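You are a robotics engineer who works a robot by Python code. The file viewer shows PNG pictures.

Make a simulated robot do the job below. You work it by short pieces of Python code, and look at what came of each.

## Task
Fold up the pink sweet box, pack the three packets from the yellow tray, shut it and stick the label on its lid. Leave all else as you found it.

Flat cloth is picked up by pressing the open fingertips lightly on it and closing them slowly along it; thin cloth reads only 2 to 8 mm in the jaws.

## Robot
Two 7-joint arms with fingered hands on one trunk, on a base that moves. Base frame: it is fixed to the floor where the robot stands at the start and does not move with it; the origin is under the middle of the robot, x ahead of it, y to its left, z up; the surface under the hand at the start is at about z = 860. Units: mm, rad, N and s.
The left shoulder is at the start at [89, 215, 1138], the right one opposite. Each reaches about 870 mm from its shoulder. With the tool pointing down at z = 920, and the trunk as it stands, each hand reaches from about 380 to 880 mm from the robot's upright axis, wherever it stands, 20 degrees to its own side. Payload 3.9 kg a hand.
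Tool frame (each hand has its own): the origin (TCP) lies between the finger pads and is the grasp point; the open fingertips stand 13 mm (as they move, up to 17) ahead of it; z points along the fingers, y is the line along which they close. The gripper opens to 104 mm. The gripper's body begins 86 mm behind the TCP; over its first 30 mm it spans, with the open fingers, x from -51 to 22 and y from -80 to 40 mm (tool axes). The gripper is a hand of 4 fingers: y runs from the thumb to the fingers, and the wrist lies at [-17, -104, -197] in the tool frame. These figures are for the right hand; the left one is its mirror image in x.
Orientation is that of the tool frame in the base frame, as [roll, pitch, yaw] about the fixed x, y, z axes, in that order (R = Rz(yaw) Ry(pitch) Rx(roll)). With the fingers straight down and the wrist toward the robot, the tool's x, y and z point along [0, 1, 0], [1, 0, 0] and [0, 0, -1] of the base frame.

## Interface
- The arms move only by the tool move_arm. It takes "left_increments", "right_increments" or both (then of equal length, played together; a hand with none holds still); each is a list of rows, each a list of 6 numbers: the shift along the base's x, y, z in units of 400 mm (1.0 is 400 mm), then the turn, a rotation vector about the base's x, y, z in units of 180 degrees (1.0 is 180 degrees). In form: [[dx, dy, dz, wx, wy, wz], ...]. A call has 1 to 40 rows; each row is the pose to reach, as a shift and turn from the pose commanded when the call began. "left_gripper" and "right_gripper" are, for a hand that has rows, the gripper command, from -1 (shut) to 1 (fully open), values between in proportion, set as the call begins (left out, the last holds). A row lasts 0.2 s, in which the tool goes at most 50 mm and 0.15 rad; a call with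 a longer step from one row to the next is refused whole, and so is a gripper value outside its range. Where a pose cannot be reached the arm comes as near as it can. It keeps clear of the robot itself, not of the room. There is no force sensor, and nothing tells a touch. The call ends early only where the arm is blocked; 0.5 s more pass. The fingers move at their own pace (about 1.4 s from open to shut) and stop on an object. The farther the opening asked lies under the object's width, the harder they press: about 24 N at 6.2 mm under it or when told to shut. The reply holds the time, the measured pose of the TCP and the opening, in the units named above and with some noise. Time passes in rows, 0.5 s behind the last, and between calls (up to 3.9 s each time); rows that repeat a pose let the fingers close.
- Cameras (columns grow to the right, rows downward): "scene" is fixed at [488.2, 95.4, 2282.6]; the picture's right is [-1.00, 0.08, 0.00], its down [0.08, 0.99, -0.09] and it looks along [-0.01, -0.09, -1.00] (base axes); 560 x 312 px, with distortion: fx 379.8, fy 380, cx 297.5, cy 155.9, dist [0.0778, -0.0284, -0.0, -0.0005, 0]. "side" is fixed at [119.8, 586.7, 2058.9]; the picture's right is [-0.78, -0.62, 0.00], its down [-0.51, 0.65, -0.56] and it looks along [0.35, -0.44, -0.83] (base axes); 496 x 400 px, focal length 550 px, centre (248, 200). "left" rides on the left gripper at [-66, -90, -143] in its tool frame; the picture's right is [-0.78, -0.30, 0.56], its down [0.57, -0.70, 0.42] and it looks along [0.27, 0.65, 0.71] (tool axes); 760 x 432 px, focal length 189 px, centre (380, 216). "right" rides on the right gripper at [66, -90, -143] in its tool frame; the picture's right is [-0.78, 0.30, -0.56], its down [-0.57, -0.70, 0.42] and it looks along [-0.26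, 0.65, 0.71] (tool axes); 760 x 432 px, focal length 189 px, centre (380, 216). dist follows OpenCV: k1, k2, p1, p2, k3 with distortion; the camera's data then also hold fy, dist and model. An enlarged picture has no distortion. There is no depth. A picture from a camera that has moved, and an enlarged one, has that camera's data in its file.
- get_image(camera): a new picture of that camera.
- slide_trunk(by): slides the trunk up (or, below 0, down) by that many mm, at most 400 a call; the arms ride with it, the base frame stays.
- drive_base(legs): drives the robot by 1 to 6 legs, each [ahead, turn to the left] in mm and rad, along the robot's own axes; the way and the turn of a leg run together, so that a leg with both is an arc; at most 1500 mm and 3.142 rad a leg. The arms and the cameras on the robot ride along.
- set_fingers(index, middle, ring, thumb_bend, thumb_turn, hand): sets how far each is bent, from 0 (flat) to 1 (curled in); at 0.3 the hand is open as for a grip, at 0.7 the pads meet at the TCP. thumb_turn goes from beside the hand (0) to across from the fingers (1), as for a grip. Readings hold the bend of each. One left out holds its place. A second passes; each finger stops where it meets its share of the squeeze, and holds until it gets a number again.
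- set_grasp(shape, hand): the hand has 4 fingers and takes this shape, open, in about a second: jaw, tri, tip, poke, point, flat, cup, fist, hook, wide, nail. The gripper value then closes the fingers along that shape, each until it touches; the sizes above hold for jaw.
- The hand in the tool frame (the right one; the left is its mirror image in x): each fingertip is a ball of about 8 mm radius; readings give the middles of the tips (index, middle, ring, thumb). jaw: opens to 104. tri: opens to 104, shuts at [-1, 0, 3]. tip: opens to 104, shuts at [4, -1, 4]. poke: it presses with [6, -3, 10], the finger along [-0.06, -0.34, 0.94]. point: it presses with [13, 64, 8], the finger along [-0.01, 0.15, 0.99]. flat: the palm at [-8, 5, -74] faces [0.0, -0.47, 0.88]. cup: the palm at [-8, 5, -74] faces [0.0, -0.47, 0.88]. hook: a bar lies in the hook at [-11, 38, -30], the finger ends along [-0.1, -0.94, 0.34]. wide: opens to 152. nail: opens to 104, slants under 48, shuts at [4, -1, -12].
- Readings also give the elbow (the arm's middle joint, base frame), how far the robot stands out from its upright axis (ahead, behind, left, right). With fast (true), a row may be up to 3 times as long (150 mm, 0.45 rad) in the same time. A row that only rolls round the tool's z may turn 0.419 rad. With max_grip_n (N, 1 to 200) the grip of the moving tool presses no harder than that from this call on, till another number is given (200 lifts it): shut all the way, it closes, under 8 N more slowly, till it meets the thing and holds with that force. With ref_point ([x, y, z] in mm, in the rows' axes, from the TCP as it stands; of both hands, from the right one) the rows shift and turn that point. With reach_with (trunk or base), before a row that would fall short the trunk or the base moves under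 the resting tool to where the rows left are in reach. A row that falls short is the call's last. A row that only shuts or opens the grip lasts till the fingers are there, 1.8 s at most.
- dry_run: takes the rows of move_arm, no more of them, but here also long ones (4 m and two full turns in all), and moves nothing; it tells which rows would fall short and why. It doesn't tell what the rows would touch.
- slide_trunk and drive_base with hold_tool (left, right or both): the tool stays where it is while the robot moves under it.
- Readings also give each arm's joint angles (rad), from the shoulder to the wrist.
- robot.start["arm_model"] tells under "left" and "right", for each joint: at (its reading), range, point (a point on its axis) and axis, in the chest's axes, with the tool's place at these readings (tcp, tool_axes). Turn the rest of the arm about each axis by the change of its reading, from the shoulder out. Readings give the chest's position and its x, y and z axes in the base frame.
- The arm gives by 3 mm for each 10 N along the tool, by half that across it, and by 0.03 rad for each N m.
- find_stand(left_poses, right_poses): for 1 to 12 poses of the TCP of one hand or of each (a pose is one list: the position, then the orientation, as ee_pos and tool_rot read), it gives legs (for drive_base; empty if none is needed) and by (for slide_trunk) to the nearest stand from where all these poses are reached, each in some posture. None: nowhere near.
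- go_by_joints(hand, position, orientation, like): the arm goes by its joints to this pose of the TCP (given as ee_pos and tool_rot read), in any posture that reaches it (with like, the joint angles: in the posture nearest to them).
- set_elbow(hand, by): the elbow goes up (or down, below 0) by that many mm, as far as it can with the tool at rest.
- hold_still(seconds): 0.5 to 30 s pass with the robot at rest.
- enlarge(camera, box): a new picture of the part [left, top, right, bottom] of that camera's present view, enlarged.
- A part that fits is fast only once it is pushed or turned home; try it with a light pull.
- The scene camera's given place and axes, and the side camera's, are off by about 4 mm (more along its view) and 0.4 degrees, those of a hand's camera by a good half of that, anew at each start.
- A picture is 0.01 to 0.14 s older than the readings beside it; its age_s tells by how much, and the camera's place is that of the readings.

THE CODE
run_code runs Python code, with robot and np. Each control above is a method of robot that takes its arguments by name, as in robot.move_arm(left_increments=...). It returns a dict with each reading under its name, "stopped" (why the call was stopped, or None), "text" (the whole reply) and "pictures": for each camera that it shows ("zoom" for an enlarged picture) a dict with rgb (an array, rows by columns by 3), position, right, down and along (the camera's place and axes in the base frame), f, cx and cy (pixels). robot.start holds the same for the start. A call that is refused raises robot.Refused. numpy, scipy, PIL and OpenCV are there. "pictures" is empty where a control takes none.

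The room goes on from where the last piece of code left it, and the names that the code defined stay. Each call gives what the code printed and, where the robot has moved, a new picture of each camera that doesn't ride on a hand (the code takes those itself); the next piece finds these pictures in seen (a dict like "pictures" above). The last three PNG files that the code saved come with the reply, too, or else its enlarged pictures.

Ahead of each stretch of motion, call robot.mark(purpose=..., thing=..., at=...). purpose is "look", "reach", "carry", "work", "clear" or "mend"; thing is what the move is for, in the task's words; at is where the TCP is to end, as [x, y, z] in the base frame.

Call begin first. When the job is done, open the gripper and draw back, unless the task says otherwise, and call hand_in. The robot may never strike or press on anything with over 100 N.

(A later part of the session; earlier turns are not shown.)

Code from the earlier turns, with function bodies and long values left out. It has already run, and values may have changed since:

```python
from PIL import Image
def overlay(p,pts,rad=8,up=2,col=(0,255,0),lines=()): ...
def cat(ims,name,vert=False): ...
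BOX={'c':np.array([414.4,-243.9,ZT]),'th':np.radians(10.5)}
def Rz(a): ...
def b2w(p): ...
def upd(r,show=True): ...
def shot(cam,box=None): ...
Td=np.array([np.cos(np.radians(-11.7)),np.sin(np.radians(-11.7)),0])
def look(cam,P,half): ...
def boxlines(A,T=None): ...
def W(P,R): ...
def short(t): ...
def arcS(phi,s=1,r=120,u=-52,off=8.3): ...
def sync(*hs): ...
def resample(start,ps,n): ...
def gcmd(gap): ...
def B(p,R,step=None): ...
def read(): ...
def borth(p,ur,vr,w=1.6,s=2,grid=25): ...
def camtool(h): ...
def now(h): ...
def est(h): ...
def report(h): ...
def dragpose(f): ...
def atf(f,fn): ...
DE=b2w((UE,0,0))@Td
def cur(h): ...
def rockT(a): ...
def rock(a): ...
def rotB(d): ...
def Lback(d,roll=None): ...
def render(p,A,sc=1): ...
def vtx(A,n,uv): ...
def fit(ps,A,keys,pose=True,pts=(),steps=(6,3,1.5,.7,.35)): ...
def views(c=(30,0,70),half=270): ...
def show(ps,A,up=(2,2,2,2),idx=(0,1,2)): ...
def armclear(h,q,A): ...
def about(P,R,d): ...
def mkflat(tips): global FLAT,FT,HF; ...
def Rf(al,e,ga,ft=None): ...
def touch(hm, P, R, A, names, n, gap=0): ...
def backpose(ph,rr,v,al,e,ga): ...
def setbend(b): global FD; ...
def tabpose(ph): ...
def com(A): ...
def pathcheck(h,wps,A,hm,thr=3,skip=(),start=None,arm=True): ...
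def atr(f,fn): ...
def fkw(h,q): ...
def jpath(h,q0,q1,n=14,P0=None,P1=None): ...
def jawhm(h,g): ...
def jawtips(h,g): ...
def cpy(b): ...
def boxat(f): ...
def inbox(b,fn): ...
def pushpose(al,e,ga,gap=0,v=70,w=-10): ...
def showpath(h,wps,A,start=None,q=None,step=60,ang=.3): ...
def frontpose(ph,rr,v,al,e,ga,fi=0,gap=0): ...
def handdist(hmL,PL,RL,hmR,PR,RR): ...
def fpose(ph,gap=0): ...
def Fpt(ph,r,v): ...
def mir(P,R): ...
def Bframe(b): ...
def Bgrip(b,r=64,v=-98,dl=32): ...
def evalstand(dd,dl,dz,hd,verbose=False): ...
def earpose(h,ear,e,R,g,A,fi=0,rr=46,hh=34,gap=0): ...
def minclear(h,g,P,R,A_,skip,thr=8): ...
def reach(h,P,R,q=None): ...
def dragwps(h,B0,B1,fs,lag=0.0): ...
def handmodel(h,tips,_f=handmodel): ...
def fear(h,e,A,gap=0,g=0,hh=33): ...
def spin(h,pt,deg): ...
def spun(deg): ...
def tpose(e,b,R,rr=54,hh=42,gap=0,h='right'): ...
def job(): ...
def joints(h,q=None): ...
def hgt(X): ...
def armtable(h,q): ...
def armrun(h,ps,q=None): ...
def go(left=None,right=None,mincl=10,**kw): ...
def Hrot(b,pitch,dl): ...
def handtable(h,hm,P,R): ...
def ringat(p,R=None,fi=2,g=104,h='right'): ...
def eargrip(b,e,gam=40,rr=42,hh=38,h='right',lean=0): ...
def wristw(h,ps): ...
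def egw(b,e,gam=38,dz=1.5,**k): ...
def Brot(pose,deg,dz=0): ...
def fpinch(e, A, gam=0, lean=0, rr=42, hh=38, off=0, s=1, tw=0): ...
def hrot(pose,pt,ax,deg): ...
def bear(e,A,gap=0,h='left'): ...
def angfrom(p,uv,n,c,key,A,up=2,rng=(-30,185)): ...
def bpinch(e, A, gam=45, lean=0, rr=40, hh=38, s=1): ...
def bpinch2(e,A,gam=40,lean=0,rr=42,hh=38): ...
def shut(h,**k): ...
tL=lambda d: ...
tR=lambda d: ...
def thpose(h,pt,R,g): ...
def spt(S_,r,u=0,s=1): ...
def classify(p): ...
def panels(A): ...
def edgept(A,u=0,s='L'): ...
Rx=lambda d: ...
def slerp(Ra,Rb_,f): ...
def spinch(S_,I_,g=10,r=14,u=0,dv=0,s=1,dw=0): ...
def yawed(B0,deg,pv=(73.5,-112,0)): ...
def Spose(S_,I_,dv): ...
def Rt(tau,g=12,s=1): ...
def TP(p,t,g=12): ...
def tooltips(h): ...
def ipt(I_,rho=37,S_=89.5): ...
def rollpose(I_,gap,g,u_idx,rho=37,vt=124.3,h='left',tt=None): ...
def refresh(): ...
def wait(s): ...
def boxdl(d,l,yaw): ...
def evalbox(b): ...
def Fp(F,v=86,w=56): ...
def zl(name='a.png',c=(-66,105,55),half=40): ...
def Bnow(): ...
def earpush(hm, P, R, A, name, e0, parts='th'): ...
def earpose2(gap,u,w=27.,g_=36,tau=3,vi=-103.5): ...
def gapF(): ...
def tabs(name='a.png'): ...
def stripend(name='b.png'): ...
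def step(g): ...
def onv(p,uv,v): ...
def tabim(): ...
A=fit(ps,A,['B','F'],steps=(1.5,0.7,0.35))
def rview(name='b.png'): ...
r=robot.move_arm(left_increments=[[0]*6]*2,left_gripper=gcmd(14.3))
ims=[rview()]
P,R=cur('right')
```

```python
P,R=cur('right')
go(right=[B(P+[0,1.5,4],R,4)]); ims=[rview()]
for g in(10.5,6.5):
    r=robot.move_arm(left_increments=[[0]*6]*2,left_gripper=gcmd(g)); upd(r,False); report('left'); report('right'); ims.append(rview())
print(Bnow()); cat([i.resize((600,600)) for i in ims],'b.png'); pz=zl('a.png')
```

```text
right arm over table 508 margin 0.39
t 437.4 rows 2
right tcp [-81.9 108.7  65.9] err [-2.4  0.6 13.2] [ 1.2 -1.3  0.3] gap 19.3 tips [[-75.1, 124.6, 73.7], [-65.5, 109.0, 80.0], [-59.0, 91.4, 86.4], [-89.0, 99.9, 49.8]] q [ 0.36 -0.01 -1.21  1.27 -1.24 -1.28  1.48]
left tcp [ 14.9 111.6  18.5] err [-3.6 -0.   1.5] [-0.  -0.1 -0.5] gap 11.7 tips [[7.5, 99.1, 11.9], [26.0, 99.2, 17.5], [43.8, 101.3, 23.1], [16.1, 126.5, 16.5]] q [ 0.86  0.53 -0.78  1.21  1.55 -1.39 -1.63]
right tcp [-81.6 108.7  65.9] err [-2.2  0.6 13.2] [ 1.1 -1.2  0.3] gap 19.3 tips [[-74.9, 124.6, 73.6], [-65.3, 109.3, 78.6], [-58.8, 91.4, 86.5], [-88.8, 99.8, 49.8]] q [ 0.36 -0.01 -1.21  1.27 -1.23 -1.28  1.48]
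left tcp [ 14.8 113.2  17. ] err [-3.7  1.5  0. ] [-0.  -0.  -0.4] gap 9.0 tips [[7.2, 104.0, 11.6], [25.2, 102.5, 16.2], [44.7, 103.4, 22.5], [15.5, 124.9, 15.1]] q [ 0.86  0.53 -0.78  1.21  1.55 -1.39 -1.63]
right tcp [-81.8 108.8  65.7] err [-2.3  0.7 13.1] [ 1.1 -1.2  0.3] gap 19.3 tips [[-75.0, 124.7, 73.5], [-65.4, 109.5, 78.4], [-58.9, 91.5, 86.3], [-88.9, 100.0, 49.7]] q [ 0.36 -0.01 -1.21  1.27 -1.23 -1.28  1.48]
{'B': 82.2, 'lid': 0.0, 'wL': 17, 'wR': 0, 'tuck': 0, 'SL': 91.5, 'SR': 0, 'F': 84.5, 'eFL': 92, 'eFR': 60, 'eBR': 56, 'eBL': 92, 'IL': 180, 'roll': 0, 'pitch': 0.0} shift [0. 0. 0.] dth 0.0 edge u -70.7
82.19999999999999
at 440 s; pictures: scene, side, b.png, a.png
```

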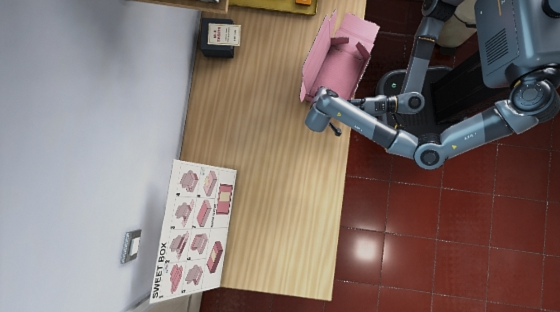

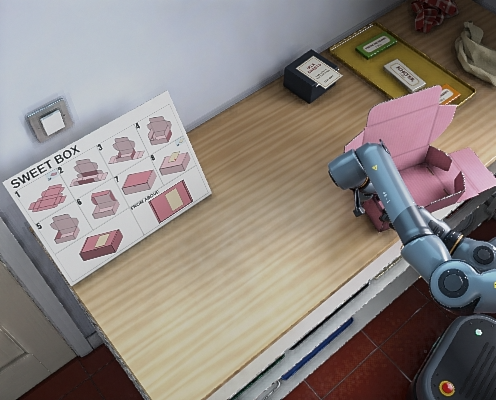

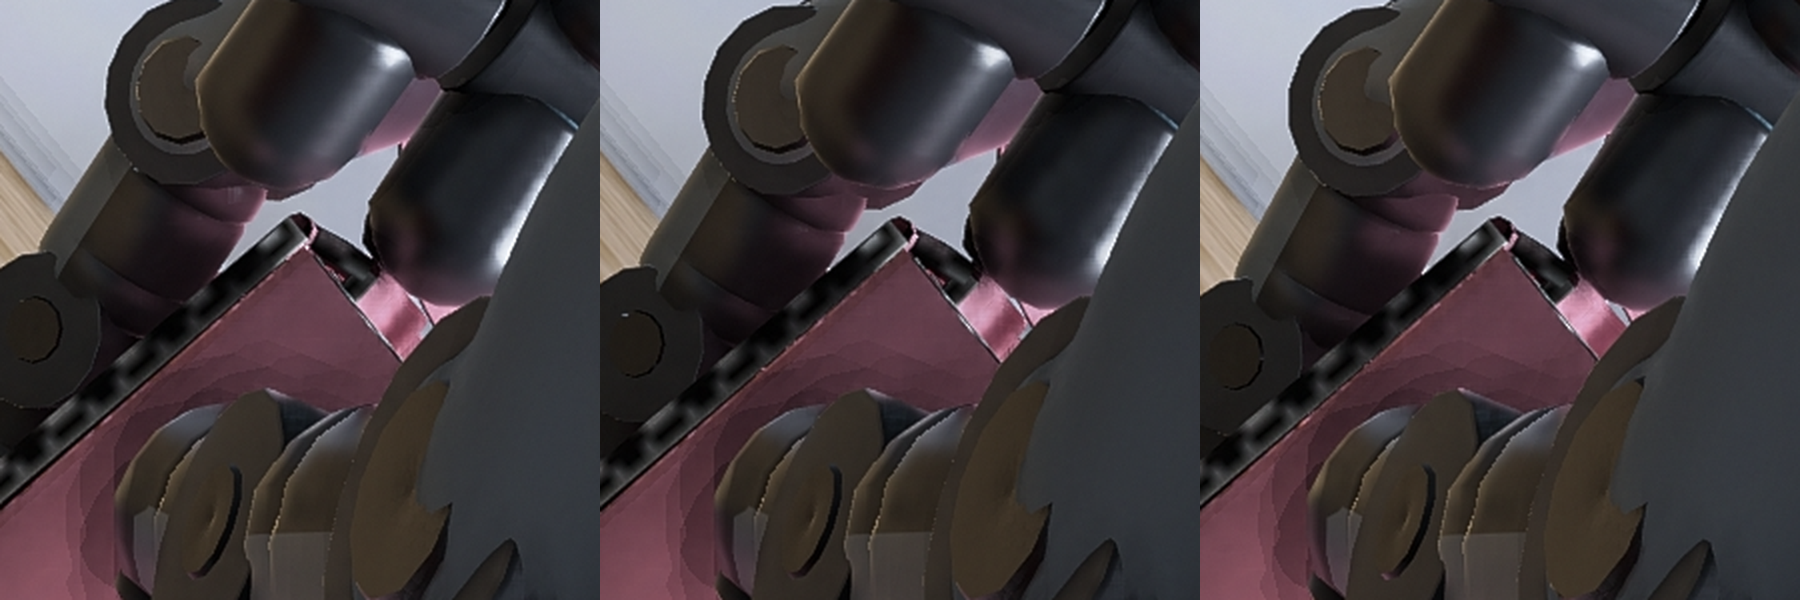

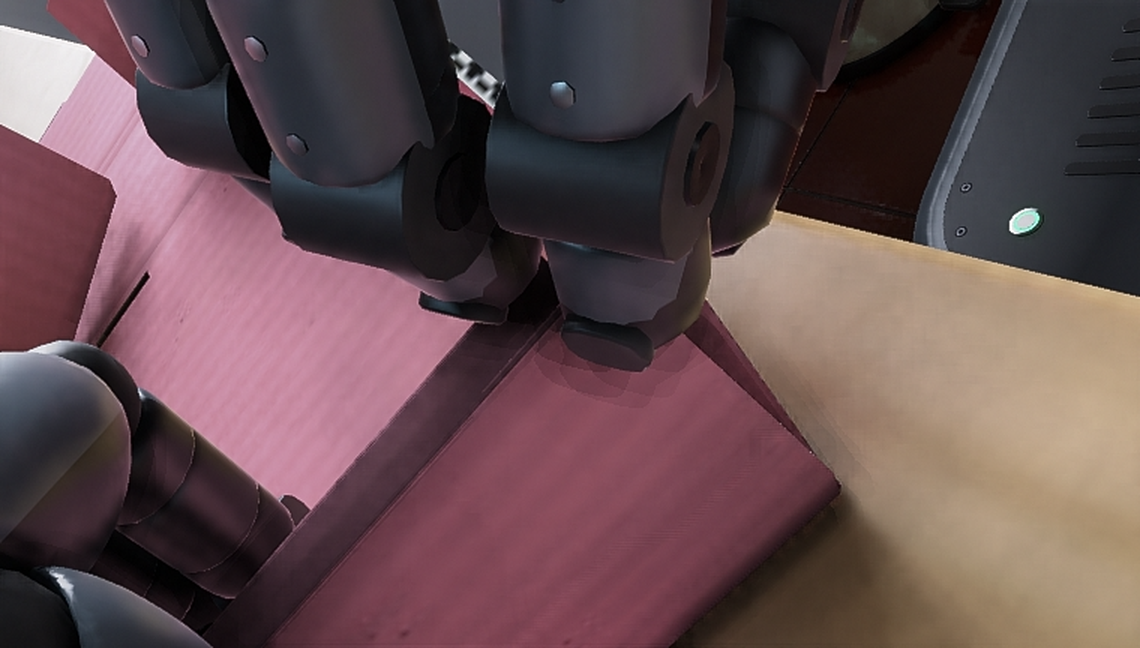

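```python
P,R=cur('right')
robot.mark(purpose='clear',thing='left double wall of the pink sweet box',at=list(b2w(P+[0,0,24])))
r=robot.move_arm(left_increments=[[0]*6]*2,left_gripper=gcmd(34)); upd(r,False); report('left'); ims=[rview()]; zl('c.png')
go(right=[B(P+[0,0,14],R,4),B(P+[-3,0,28],R,7)],hold=1); ims.append(rview()); report('left')
print(Bnow()); cat(ims,'b.png'); pz=zl('a.png')
```

```text
left tcp [ 15.9 112.8  17.5] err [-2.6  1.2  0.5] [-0.  -0.  -0.4] gap 34.1 tips [[6.9, 88.1, 10.6], [26.7, 89.2, 15.6], [46.4, 86.9, 22.8], [16.7, 139.1, 15.1]] q [ 0.86  0.53 -0.78  1.21  1.55 -1.39 -1.63]
right arm over table 513 margin 0.39
t 444.1 rows 8
right tcp [-82.4 106.6  80. ] err [ 0.1 -1.5 -0.6] [ 0.2  0.3 -0.2] gap 20.0 tips [[-75.3, 122.6, 87.4], [-67.5, 106.6, 94.0], [-59.1, 89.4, 100.3], [-89.3, 97.6, 64.9]] q [ 0.36 -0.   -1.2   1.34 -1.19 -1.3   1.4 ]
left tcp [ 16.2 112.5  16.3] err [-2.3  0.9 -0.7] [-0.1 -0.  -0.3] gap 34.2 tips [[7.3, 87.8, 9.4], [27.0, 88.9, 14.4], [46.7, 86.7, 21.6], [17.0, 138.8, 13.9]] q [ 0.86  0.53 -0.78  1.21  1.55 -1.39 -1.63]
{'B': 82.2, 'lid': 0.0, 'wL': 17, 'wR': 0, 'tuck': 0, 'SL': 91.5, 'SR': 0, 'F': 84.5, 'eFL': 92, 'eFR': 60, 'eBR': 56, 'eBL': 92, 'IL': 180, 'roll': 0, 'pitch': 0.0} shift [0. 0. 0.] dth 0.0 edge u -70.7
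82.19999999999999
at 444 s; pictures: scene, side, c.png, b.png, a.png
```

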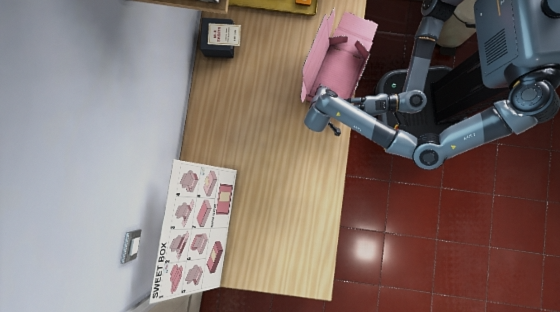

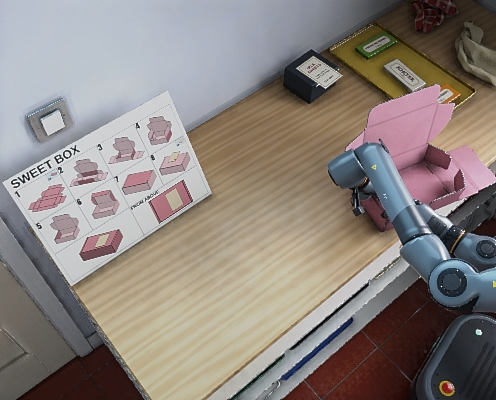

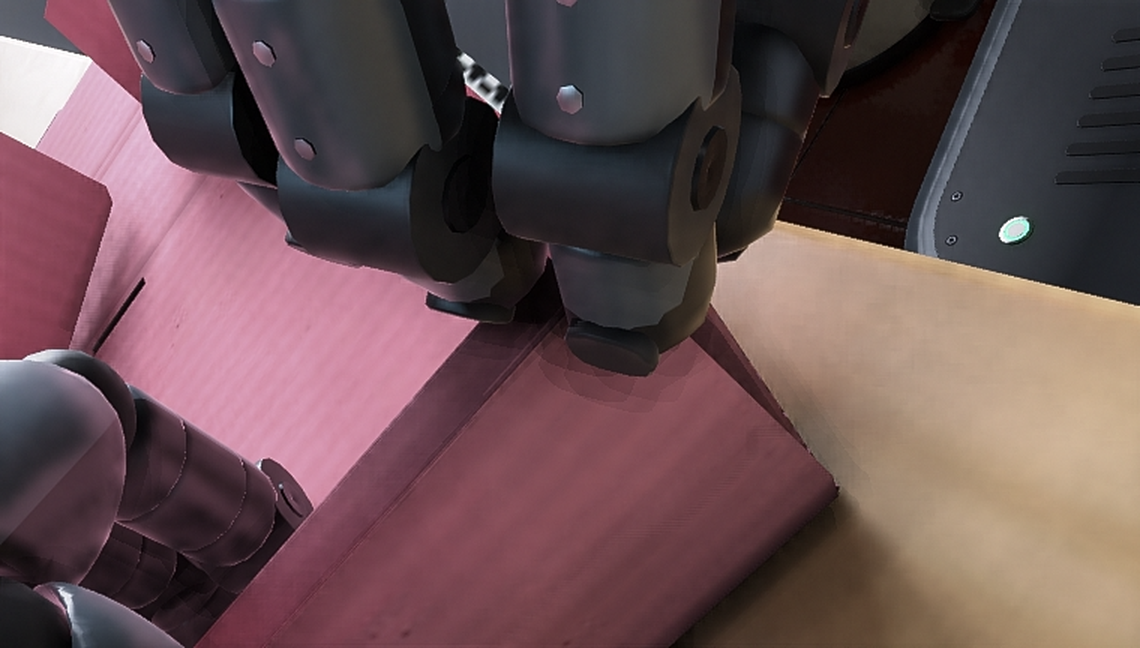

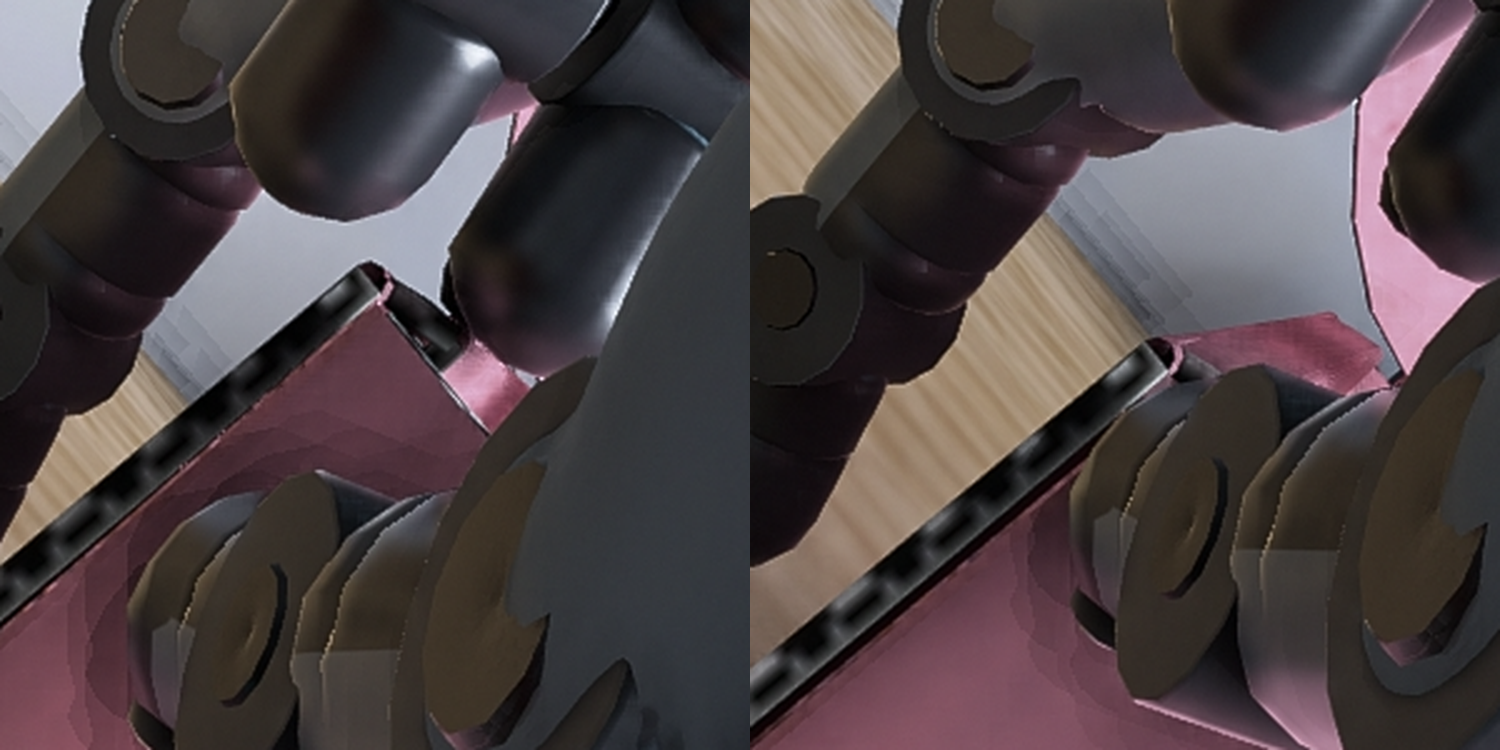

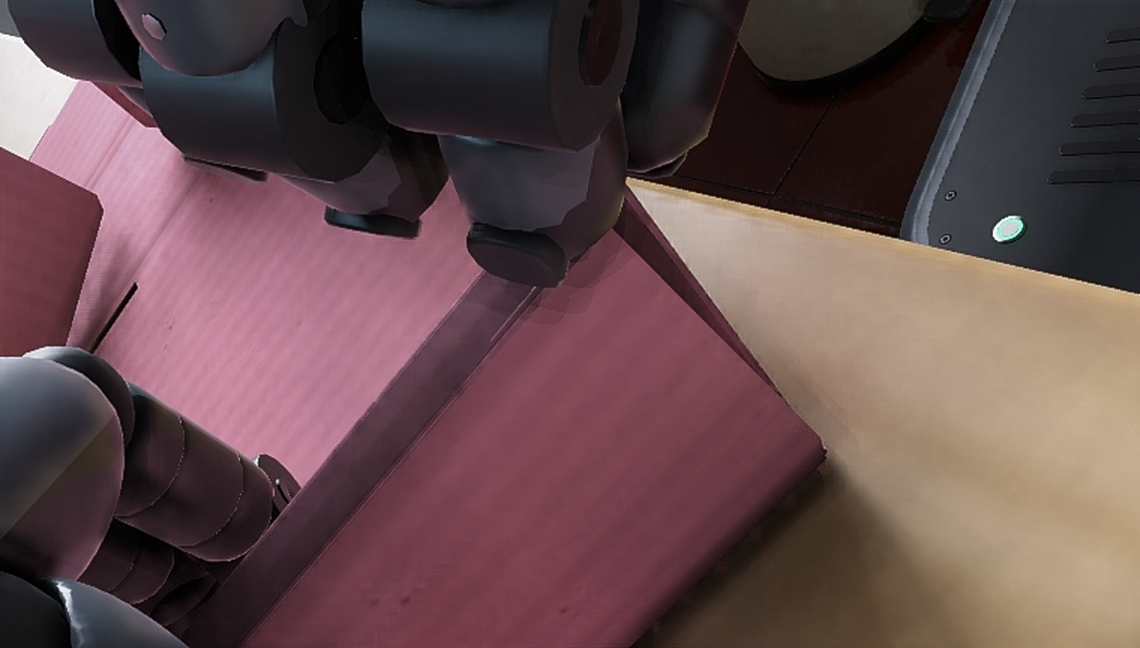

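```python
ps=views((20,0,60),260); A=fit(ps,dict(A,B=82.2,SL=89),['B','F'],steps=(1.5,0.7,0.35)); show(ps,A,idx=(0,1))
def uedge(v): 
    # table edge in box frame
    a=Rz(BOX['th'])[:,0]@Td; b=Rz(BOX['th'])[:,1]@Td; return (DE-BOX['c']@Td-b*v)/a
print(np.degrees(BOX['th']),[round(uedge(v)) for v in(112,0,-115,-205,-260,-400)])
Pp,Rp_=spinch(0,0,g=12,r=18,u=-24,s=-1); Pp[2]=1.5
P,R=cur('right')
w1=[B(P+[-12,-25,22],slerp(R,Rp_,0.05),25),B(np.array([-75,-60,112.]),slerp(R,Rp_,0.35),40),B(np.array([-60,-170,105.]),slerp(R,Rp_,0.6),40)]
w2=[B(np.array([-52,-280,50.]),slerp(R,Rp_,0.88),40),B(Pp-Rp_[:,2]*85+[0,0,3],Rp_,30)]
pathcheck('right',w1+w2,A,jawhm('right',34),thr=10)
q=showpath('right',w1+w2+[B(Pp,Rp_)],A)
print(handtable('right',jawhm('right',34),*W(Pp,Rp_)),armtable('right',q))
```

```text
{'B': 82.9, 'lid': 0.0, 'wL': 17, 'wR': 0, 'tuck': 0, 'SL': 89, 'SR': 0, 'F': 88.8, 'eFL': 92, 'eFR': 60, 'eBR': 56, 'eBL': 92, 'IL': 180, 'roll': 0, 'pitch': 0.0} shift [ 4.6 -2.7  0. ] dth 3.87 edge u -74.3
-26.457500000000024 [-106, -77, -47, -23, -8, 29]
right clear: {'th3-F': (8.5, 0.4), 'th3-eFR': (9.4, 0.47)} | right hand would fall short: row 13, 14, 15 (row 13: joint 6, 7 at its end (1 is at the shoulder); short by 22.0 mm and 0.07 rad; another posture of the arm reaches the l
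[-85. 104.  92.] 0 0.45 [ 0.33  0.04 -1.21  1.43 -1.2  -1.29  1.38] 149.0
[-91.  91. 103.] 0 0.49 [ 0.29  0.09 -1.21  1.53 -1.23 -1.27  1.36] 154.0
[-87.  54. 105.] 0 0.67 [ 0.23  0.27 -1.21  1.69 -1.28 -1.18  1.44] 149.0
[-83.  16. 107.] 0 0.69 [ 0.18  0.45 -1.2   1.82 -1.35 -1.1   1.56] 139.0
[-79. -22. 110.] 0 0.6 [ 0.14  0.64 -1.19  1.91 -1.44 -1.03  1.74] 130.0
[-75. -60. 112.] 0 0.53 [ 0.13  0.83 -1.18  1.98 -1.55 -1.    1.96] 110.0
[-70. -97. 110.] 0 0.52 [ 0.15  1.01 -1.21  1.99 -1.68 -1.02  2.24] 86.0
[ -65. -133.  107.] 0 0.51 [ 0.22  1.16 -1.29  1.97 -1.79 -1.12  2.49] 87.0
[ -60. -170.  105.] 0 0.3 [ 0.33  1.27 -1.44  1.91 -1.88 -1.26  2.7 ] 108.0
[ -58. -198.   91.] 0 0.17 [ 0.45  1.28 -1.61  1.8  -1.93 -1.41  2.84] 126.0
[ -56. -225.   77.] 0 0.05 [ 0.54  1.25 -1.75  1.67 -1.96 -1.56  2.95] 144.0
[ -54. -252.   64.] 0 0.0 [ 0.84  1.1  -2.23  1.5  -1.79 -1.88  3.  ] 166.0
[ -52. -280.   50.] 28 0.0 [ 0.84  1.04 -2.33  1.41 -1.79 -2.01  3.  ] 189.0
[ -47. -284.   27.] 58 0.0 [ 0.77  1.   -2.25  1.31 -1.85 -2.01  3.  ] 191.0
[ -42. -289.    4.] 89 0.0 [ 0.72  0.97 -2.19  1.22 -1.91 -2.01  3.  ] 193.0
[ -33. -247.    3.] 83 0.0 [ 0.78  0.87 -2.25  1.19 -1.8  -2.01  3.  ] 158.0
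[ -24. -206.    1.] 80 0.0 [ 0.85  0.77 -2.32  1.16 -1.69 -2.01  3.  ] 124.0
-38 382
at 444 s; pictures: scene, side, a.png, b.png
```

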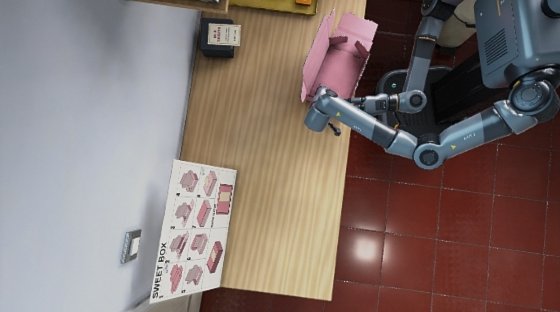

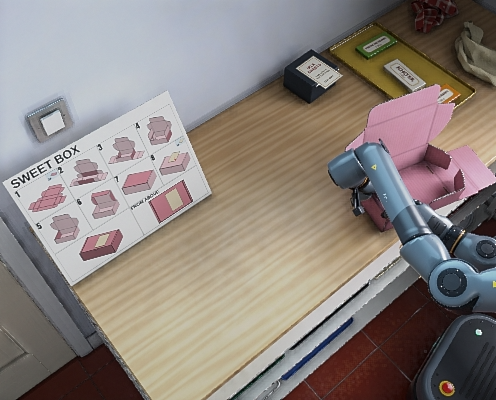

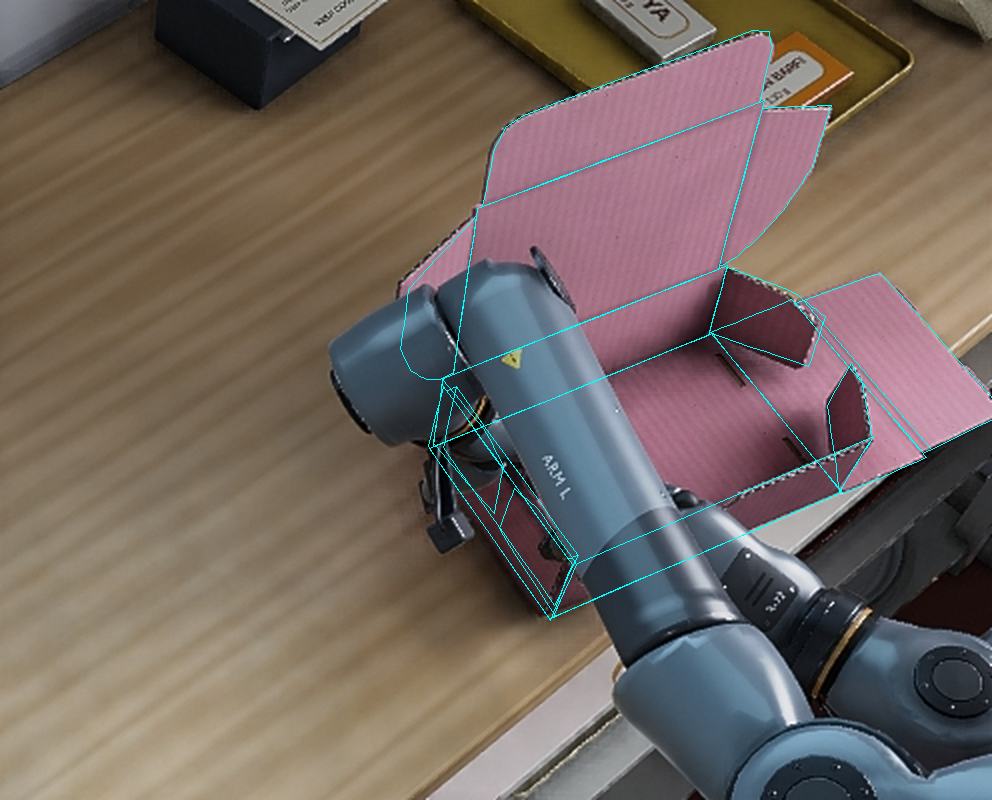

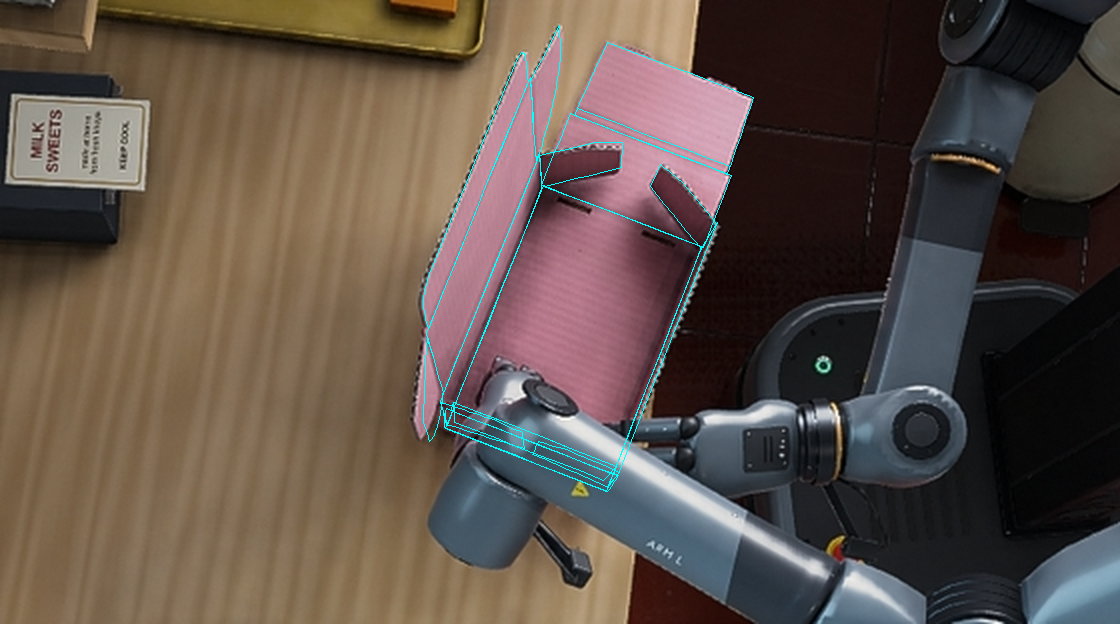

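```python
A['F']=86; A['wL']=6; A['eBR']=55; A['eFR']=56
Pp,Rp_=spinch(0,0,g=14,r=18,u=-44,s=-1); Pp[2]=1.5
P,R=cur('right')
Ra=Rt(12,32,-1)
w1=[B(P+[-6,-25,22],slerp(R,Ra,0.1),25),B(np.array([-40,-55,108.]),slerp(R,Ra,0.75),40),B(np.array([-25,-150,105.]),Rt(20,26,-1),40)]
w2=[B(np.array([-45,-260,70.]),Rt(55,18,-1),40),B(Pp-Rp_[:,2]*88+[0,0,8],Rt(84,14,-1),30),B(Pp-Rp_[:,2]*70,Rp_,20)]
pathcheck('right',w1+w2,A,jawhm('right',34),thr=10)
q=showpath('right',w1+w2+[B(Pp,Rp_)],A)
hm=jawhm('right',30); X=hm[1]@Rp_.T+Pp; low=X[:,2]-hm[2]<0; print('edge clear',min(uedge(x[1])-x[0]-r for x,r in zip(X[low],hm[2][low])),armtable('right',q))
```

```text
right clear: {'th3-F': (6.6, 0.0)} | every row is in reach
[-82. 104.  92.] 0 0.45 [ 0.33  0.05 -1.2   1.45 -1.16 -1.28  1.31] 144.0
[-85.  91. 103.] 0 0.5 [ 0.3   0.1  -1.2   1.56 -1.14 -1.25  1.22] 149.0
[-74.  55. 104.] 0 0.66 [ 0.25  0.26 -1.17  1.78 -1.02 -1.14  1.04] 143.0
[-63.  18. 105.] 0 0.55 [ 0.21  0.43 -1.12  1.96 -0.86 -1.04  0.86] 138.0
[-51. -18. 107.] 0 0.39 [ 0.19  0.61 -1.08  2.12 -0.66 -0.96  0.7 ] 136.0
[-40. -55. 108.] 0 0.26 [ 0.19  0.81 -1.03  2.26 -0.43 -0.89  0.57] 147.0
[-35. -87. 107.] 0 0.19 [ 0.14  0.99 -0.97  2.33 -0.34 -0.74  0.58] 163.0
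[ -30. -118.  106.] 0 0.15 [ 0.1   1.19 -0.91  2.36 -0.29 -0.55  0.65] 171.0
[ -25. -150.  105.] 0 0.16 [ 0.04  1.37 -0.84  2.36 -0.3  -0.33  0.78] 173.0
[ -32. -187.   93.] 0 0.31 [-0.45  1.1  -0.4   2.2  -0.61  0.12  0.9 ] 159.0
[ -38. -223.   82.] 0 0.46 [-0.62  0.83 -0.22  2.06 -0.58  0.52  0.77] 166.0
[ -45. -260.   70.] 0 0.5 [-0.65  0.71 -0.17  1.89 -0.45  0.85  0.68] 185.0
[ -52. -270.   50.] 0 0.56 [-0.59  0.63 -0.21  1.7  -0.36  1.08  0.59] 187.0
[ -59. -281.   30.] 0 0.65 [-0.51  0.59 -0.28  1.5  -0.25  1.31  0.53] 196.0
[ -65. -291.    9.] 0 0.46 [-0.39  0.55 -0.38  1.27 -0.14  1.55  0.48] 210.0
[ -61. -273.    1.] 0 0.36 [-0.29  0.5  -0.46  1.13 -0.06  1.64  0.44] 196.0
[ -52. -239.    1.] 0 0.42 [-0.24  0.48 -0.51  1.14 -0.04  1.58  0.41] 167.0
[ -44. -205.    1.] 0 0.48 [-0.18  0.45 -0.55  1.13 -0.03  1.53  0.38] 139.0
edge clear 11.641834816245346 340
at 444 s; pictures: scene, side
```

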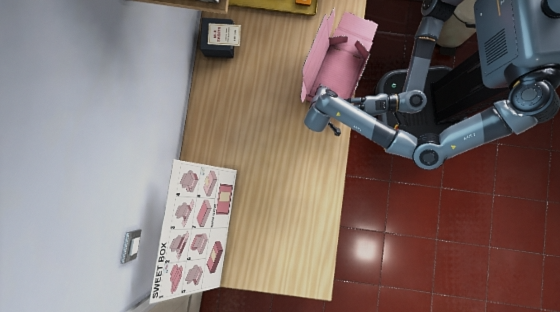

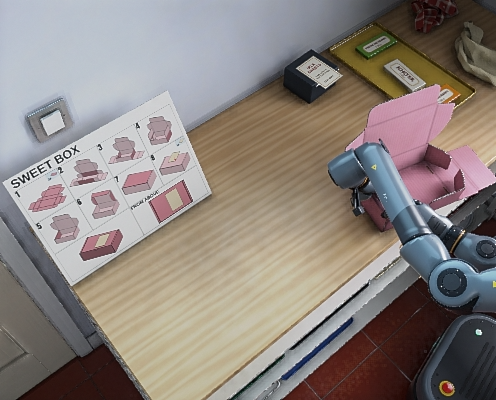

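```python
print(A); print(BOX)
report('left'); report('right')
ps=views(b2w((0,-60,30)),330)
show(ps,A)
print(w1); print(w2); print(Pp,Rp_)
```

```text
{'B': 82.89999999999999, 'lid': 2.220446049250313e-16, 'wL': 6, 'wR': 0, 'tuck': 0, 'SL': 89, 'SR': 0, 'F': 86, 'eFL': 92, 'eFR': 56, 'eBR': 55, 'eBL': 92, 'IL': 180, 'roll': 0, 'pitch': 0.0}
{'c': array([ 298.91, -313.58,  862.5 ]), 'th': np.float64(-0.46177048684640015)}
left tcp [ 19.3 114.2  16.3] err [-2.2  1.1 -0.7] [-0.1 -0.  -0.3] gap 34.2 tips [[8.7, 90.1, 9.4], [28.5, 89.9, 14.4], [48.0, 86.3, 21.6], [21.9, 140.3, 13.9]] q [ 0.86  0.53 -0.78  1.21  1.55 -1.39 -1.63]
right tcp [-79.5 114.9  80. ] err [-0.  -1.5 -0.6] [ 0.2  0.3 -0.2] gap 20.0 tips [[-71.3, 130.3, 87.4], [-64.6, 113.8, 94.0], [-57.4, 96.2, 100.3], [-87.0, 106.4, 64.9]] q [ 0.36 -0.   -1.2   1.34 -1.19 -1.3   1.4 ]
[(array([ 263.12, -193.7 ,  965.13]), array([[-0.06,  0.68,  0.73],
       [ 0.95,  0.27, -0.17],
       [-0.31,  0.68, -0.66]]), 25), (array([ 238.59, -345.  ,  970.5 ]), array([[-0.56,  0.56,  0.61],
       [ 0.66,  0.75, -0.08],
       [-0.5 ,  0.36, -0.79]]), 40), (array([ 209.7 , -436.74,  967.5 ]), array([[-0.74,  0.42,  0.53],
       [ 0.53,  0.84,  0.08],
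       [-0.41,  0.34, -0.84]]), 40)]
[(array([ 142.78, -526.3 ,  932.5 ]), array([[-0.74,  0.26,  0.62],
       [ 0.65,  0.51,  0.56],
       [-0.18,  0.82, -0.55]]), 40), (array([ 110.86, -544.92,  872.  ]), array([[-0.76,  0.05,  0.65],
       [ 0.65,  0.09,  0.76],
       [-0.03,  0.99, -0.1 ]]), 30), (array([ 122.54, -531.22,  864.  ]), array([[-0.76,  0.  ,  0.65],
       [ 0.65,  0.  ,  0.76],
       [ 0.  ,  1.  ,  0.  ]]), 20)]
[ -44.  -205.5    1.5] [[-0.97  0.    0.24]
 [ 0.24  0.    0.97]
 [ 0.    1.    0.  ]]
at 444 s; pictures: a.png, b.png, c.png
```

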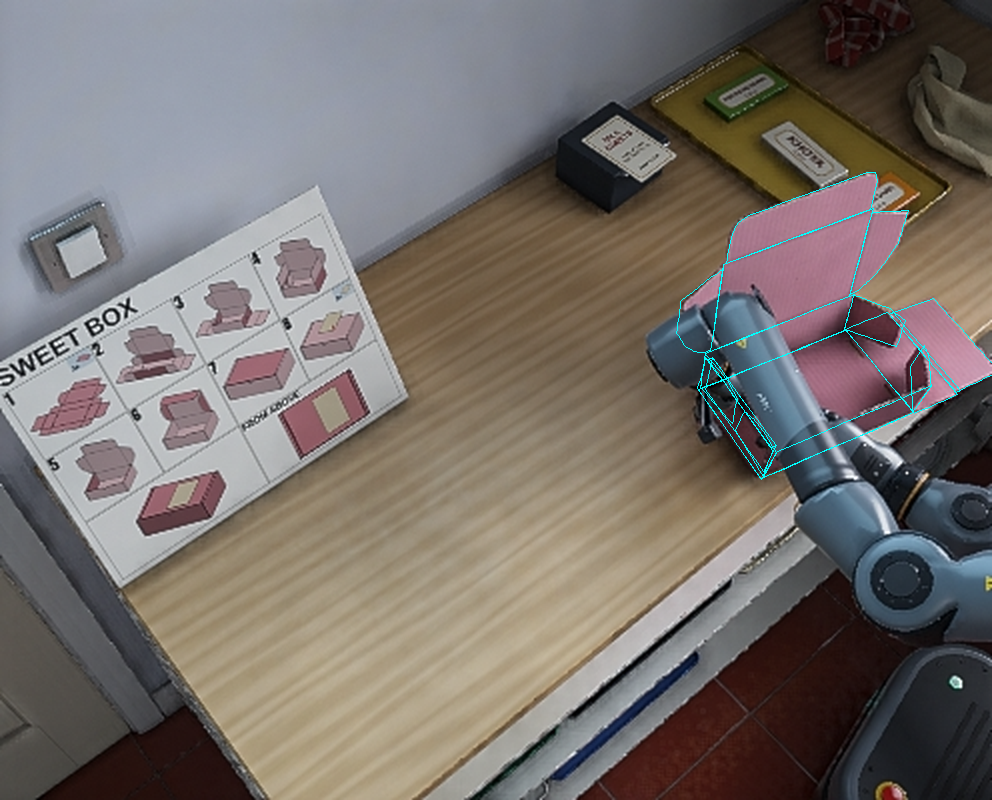

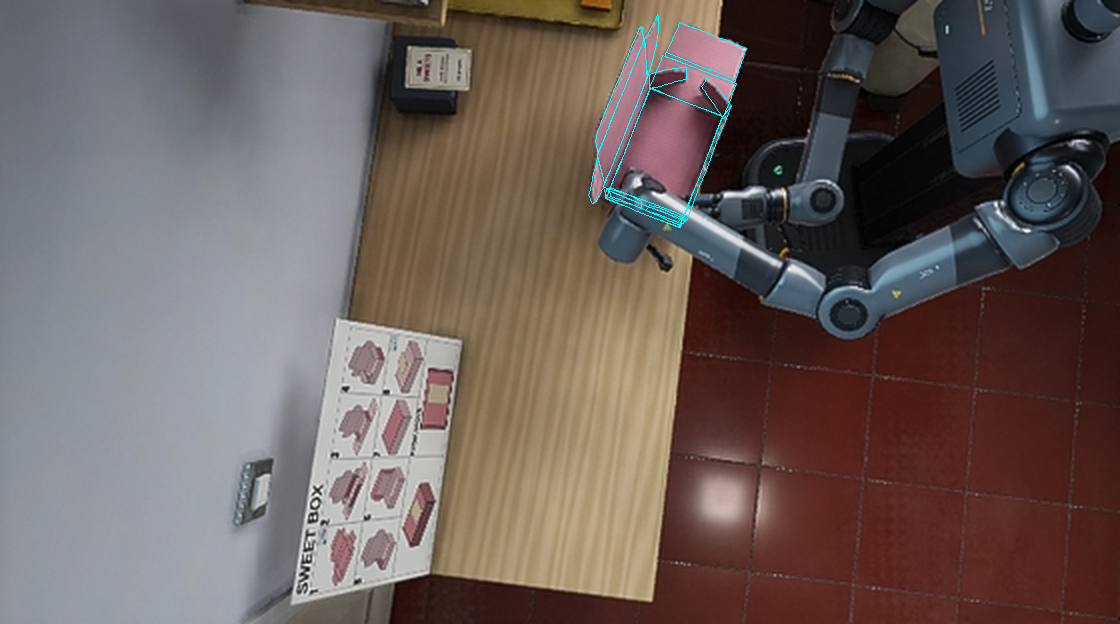

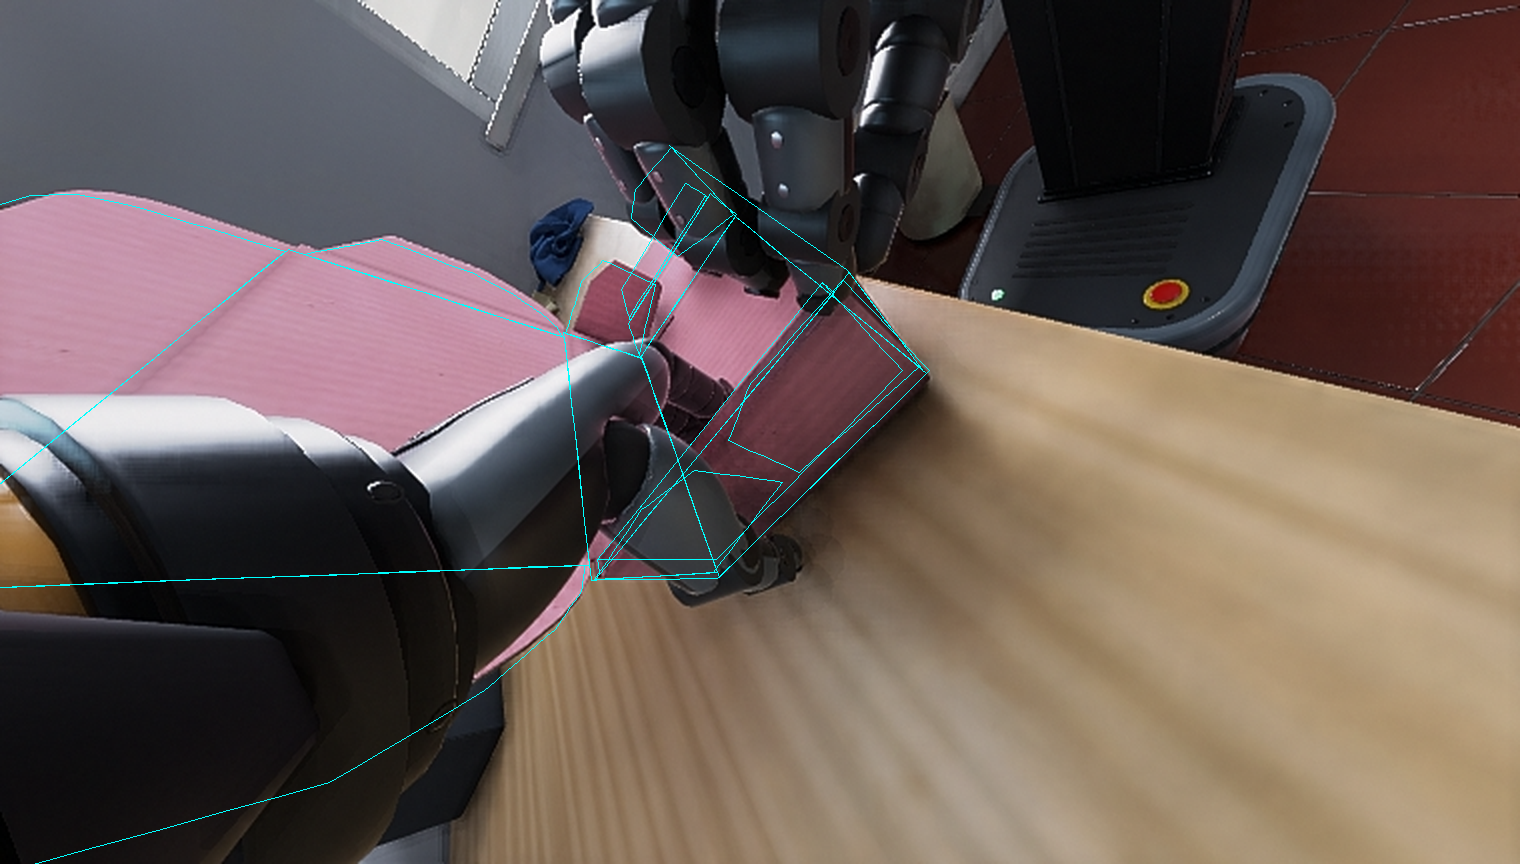

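```python
pathcheck('right',w1,A,jawhm('right',26))
robot.mark(purpose='reach',thing='right side wall of the pink sweet box',at=[float(x) for x in b2w(Pp)])
go(right=w1,rg=32)
p=look('right',b2w((0,107,5)),40); Image.fromarray(p['rgb']).save('a.png')
p2=shot('right'); overlay(p2,[],up=2,lines=boxlines(A)).save('b.png')
p3_=look('side',b2w((0,0,30)),200); overlay(p3_,[],up=2,lines=boxlines(A)).save('c.png')
```

```text
right clear: {} | every row is in reach
right arm over table 552 margin 0.15
t 446.6 rows 10
right tcp [ -25.4 -151.   104.4] err [-0.4 -1.  -0.6] [-0.1  0.2 -0. ] gap 33.1 tips [[-32.5, -126.9, 104.2], [-14.9, -129.6, 114.7], [3.8, -133.4, 125.9], [-24.6, -173.4, 93.4]] q [ 0.03  1.37 -0.83  2.36 -0.29 -0.33  0.77]
at 447 s; pictures: scene, side, a.png, b.png, c.png
```

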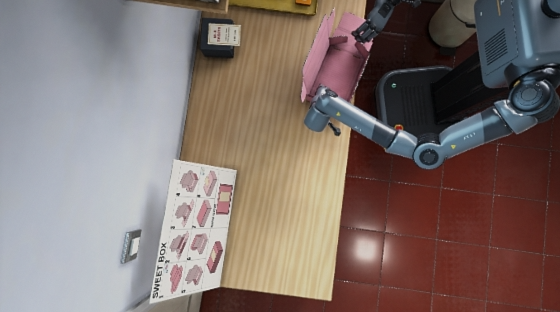

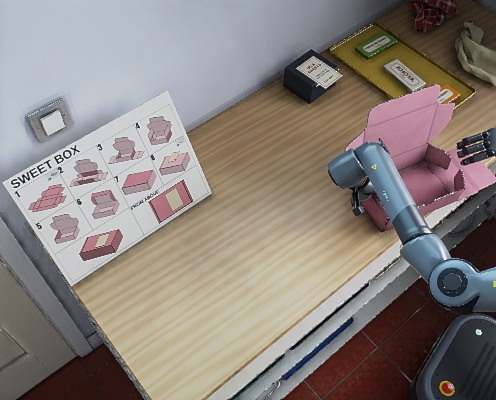

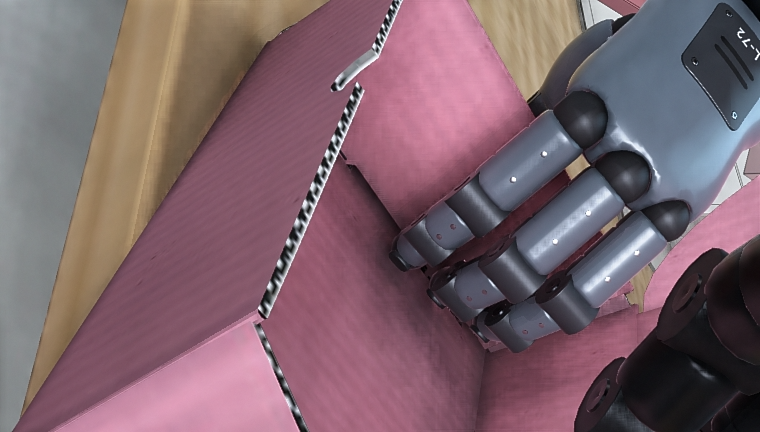

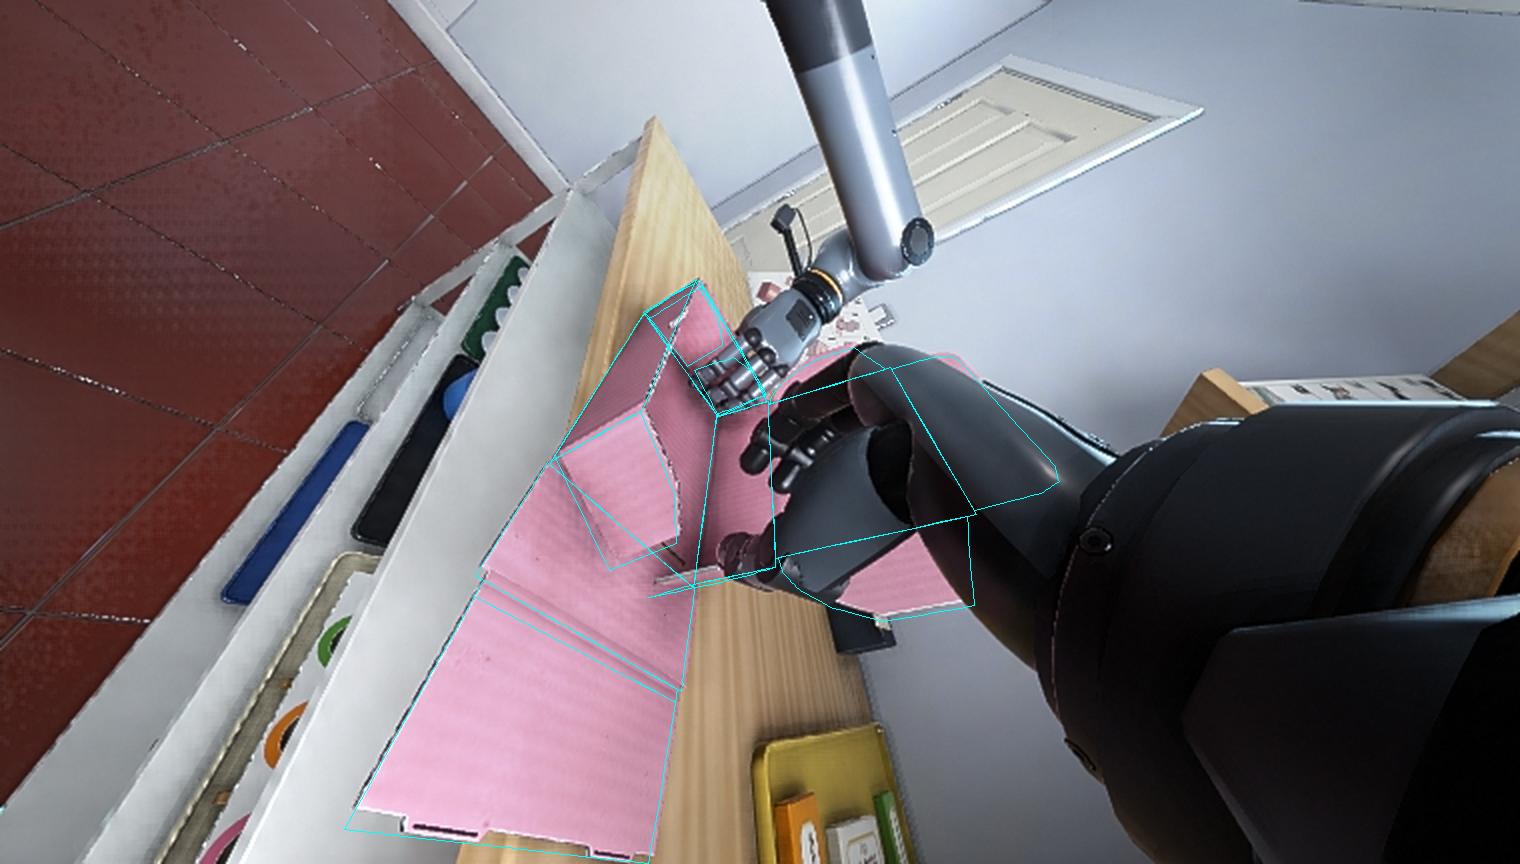

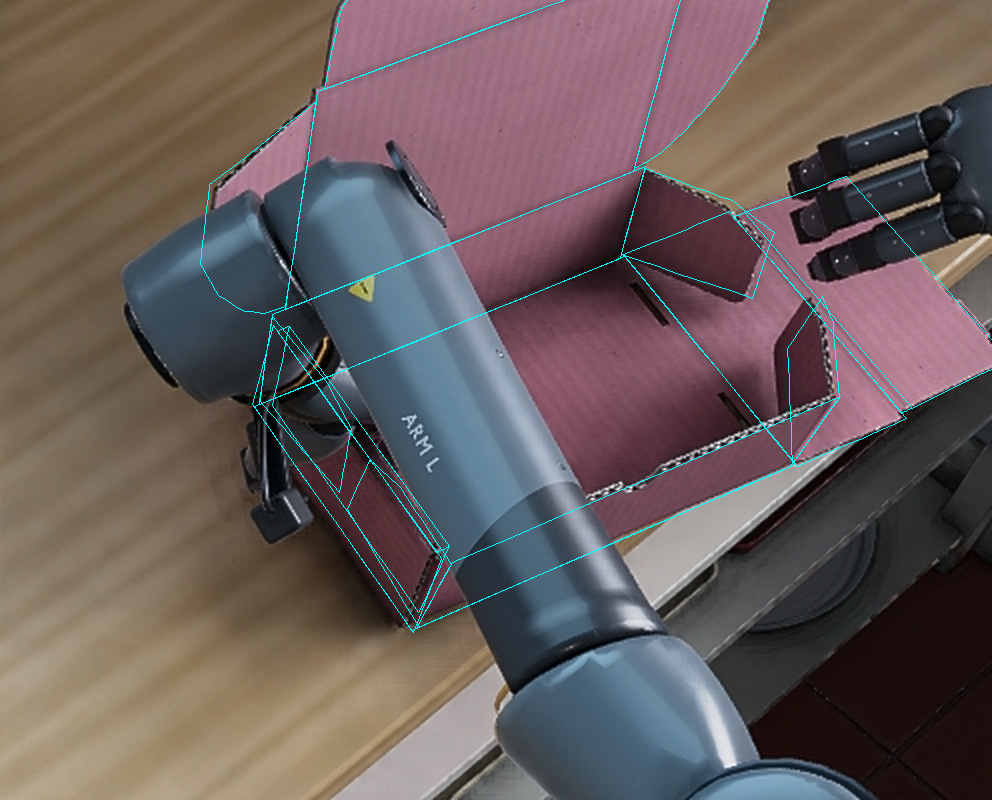

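```python
p=look('right',b2w((-40,107,5)),12); Image.fromarray(p['rgb']).resize((1520,864),Image.LANCZOS).save('a.png')
ps=views((0,-60,30),250)
try:
    print(fit(ps,A,['F','B','eFR','eBR'],steps=(1.5,0.7,0.35)))
except Exception as e: print(e)
print(A,BOX)
show(ps,A,idx=(0,3,1)); Image.fromarray(p['rgb']).resize((1520,864),Image.LANCZOS).save('c.png')
```

```text
{'B': 82.9, 'lid': 0.0, 'wL': 6, 'wR': 0, 'tuck': 0, 'SL': 89, 'SR': 0, 'F': 88.5, 'eFL': 92, 'eFR': 63.4, 'eBR': 65.5, 'eBL': 92, 'IL': 180, 'roll': 0, 'pitch': 0.0} shift [-0.5 -0.1  0. ] dth 0.14 edge u -73.7
{'B': 82.89999999999999, 'lid': 2.220446049250313e-16, 'wL': 6, 'wR': 0, 'tuck': 0, 'SL': 89, 'SR': 0, 'F': 88.55, 'eFL': 92, 'eFR': 63.400000000000006, 'eBR': 65.50000000000001, 'eBL': 92, 'IL': 180, 'roll': 0, 'pitch': 0.0}
{'B': 82.89999999999999, 'lid': 2.220446049250313e-16, 'wL': 6, 'wR': 0, 'tuck': 0, 'SL': 89, 'SR': 0, 'F': 86, 'eFL': 92, 'eFR': 56, 'eBR': 55, 'eBL': 92, 'IL': 180, 'roll': 0, 'pitch': 0.0} {'c': array([ 298.37, -313.48,  862.5 ]), 'th': np.float64(-0.4593270258936081)}
at 447 s; pictures: a.png, b.png, c.png
```

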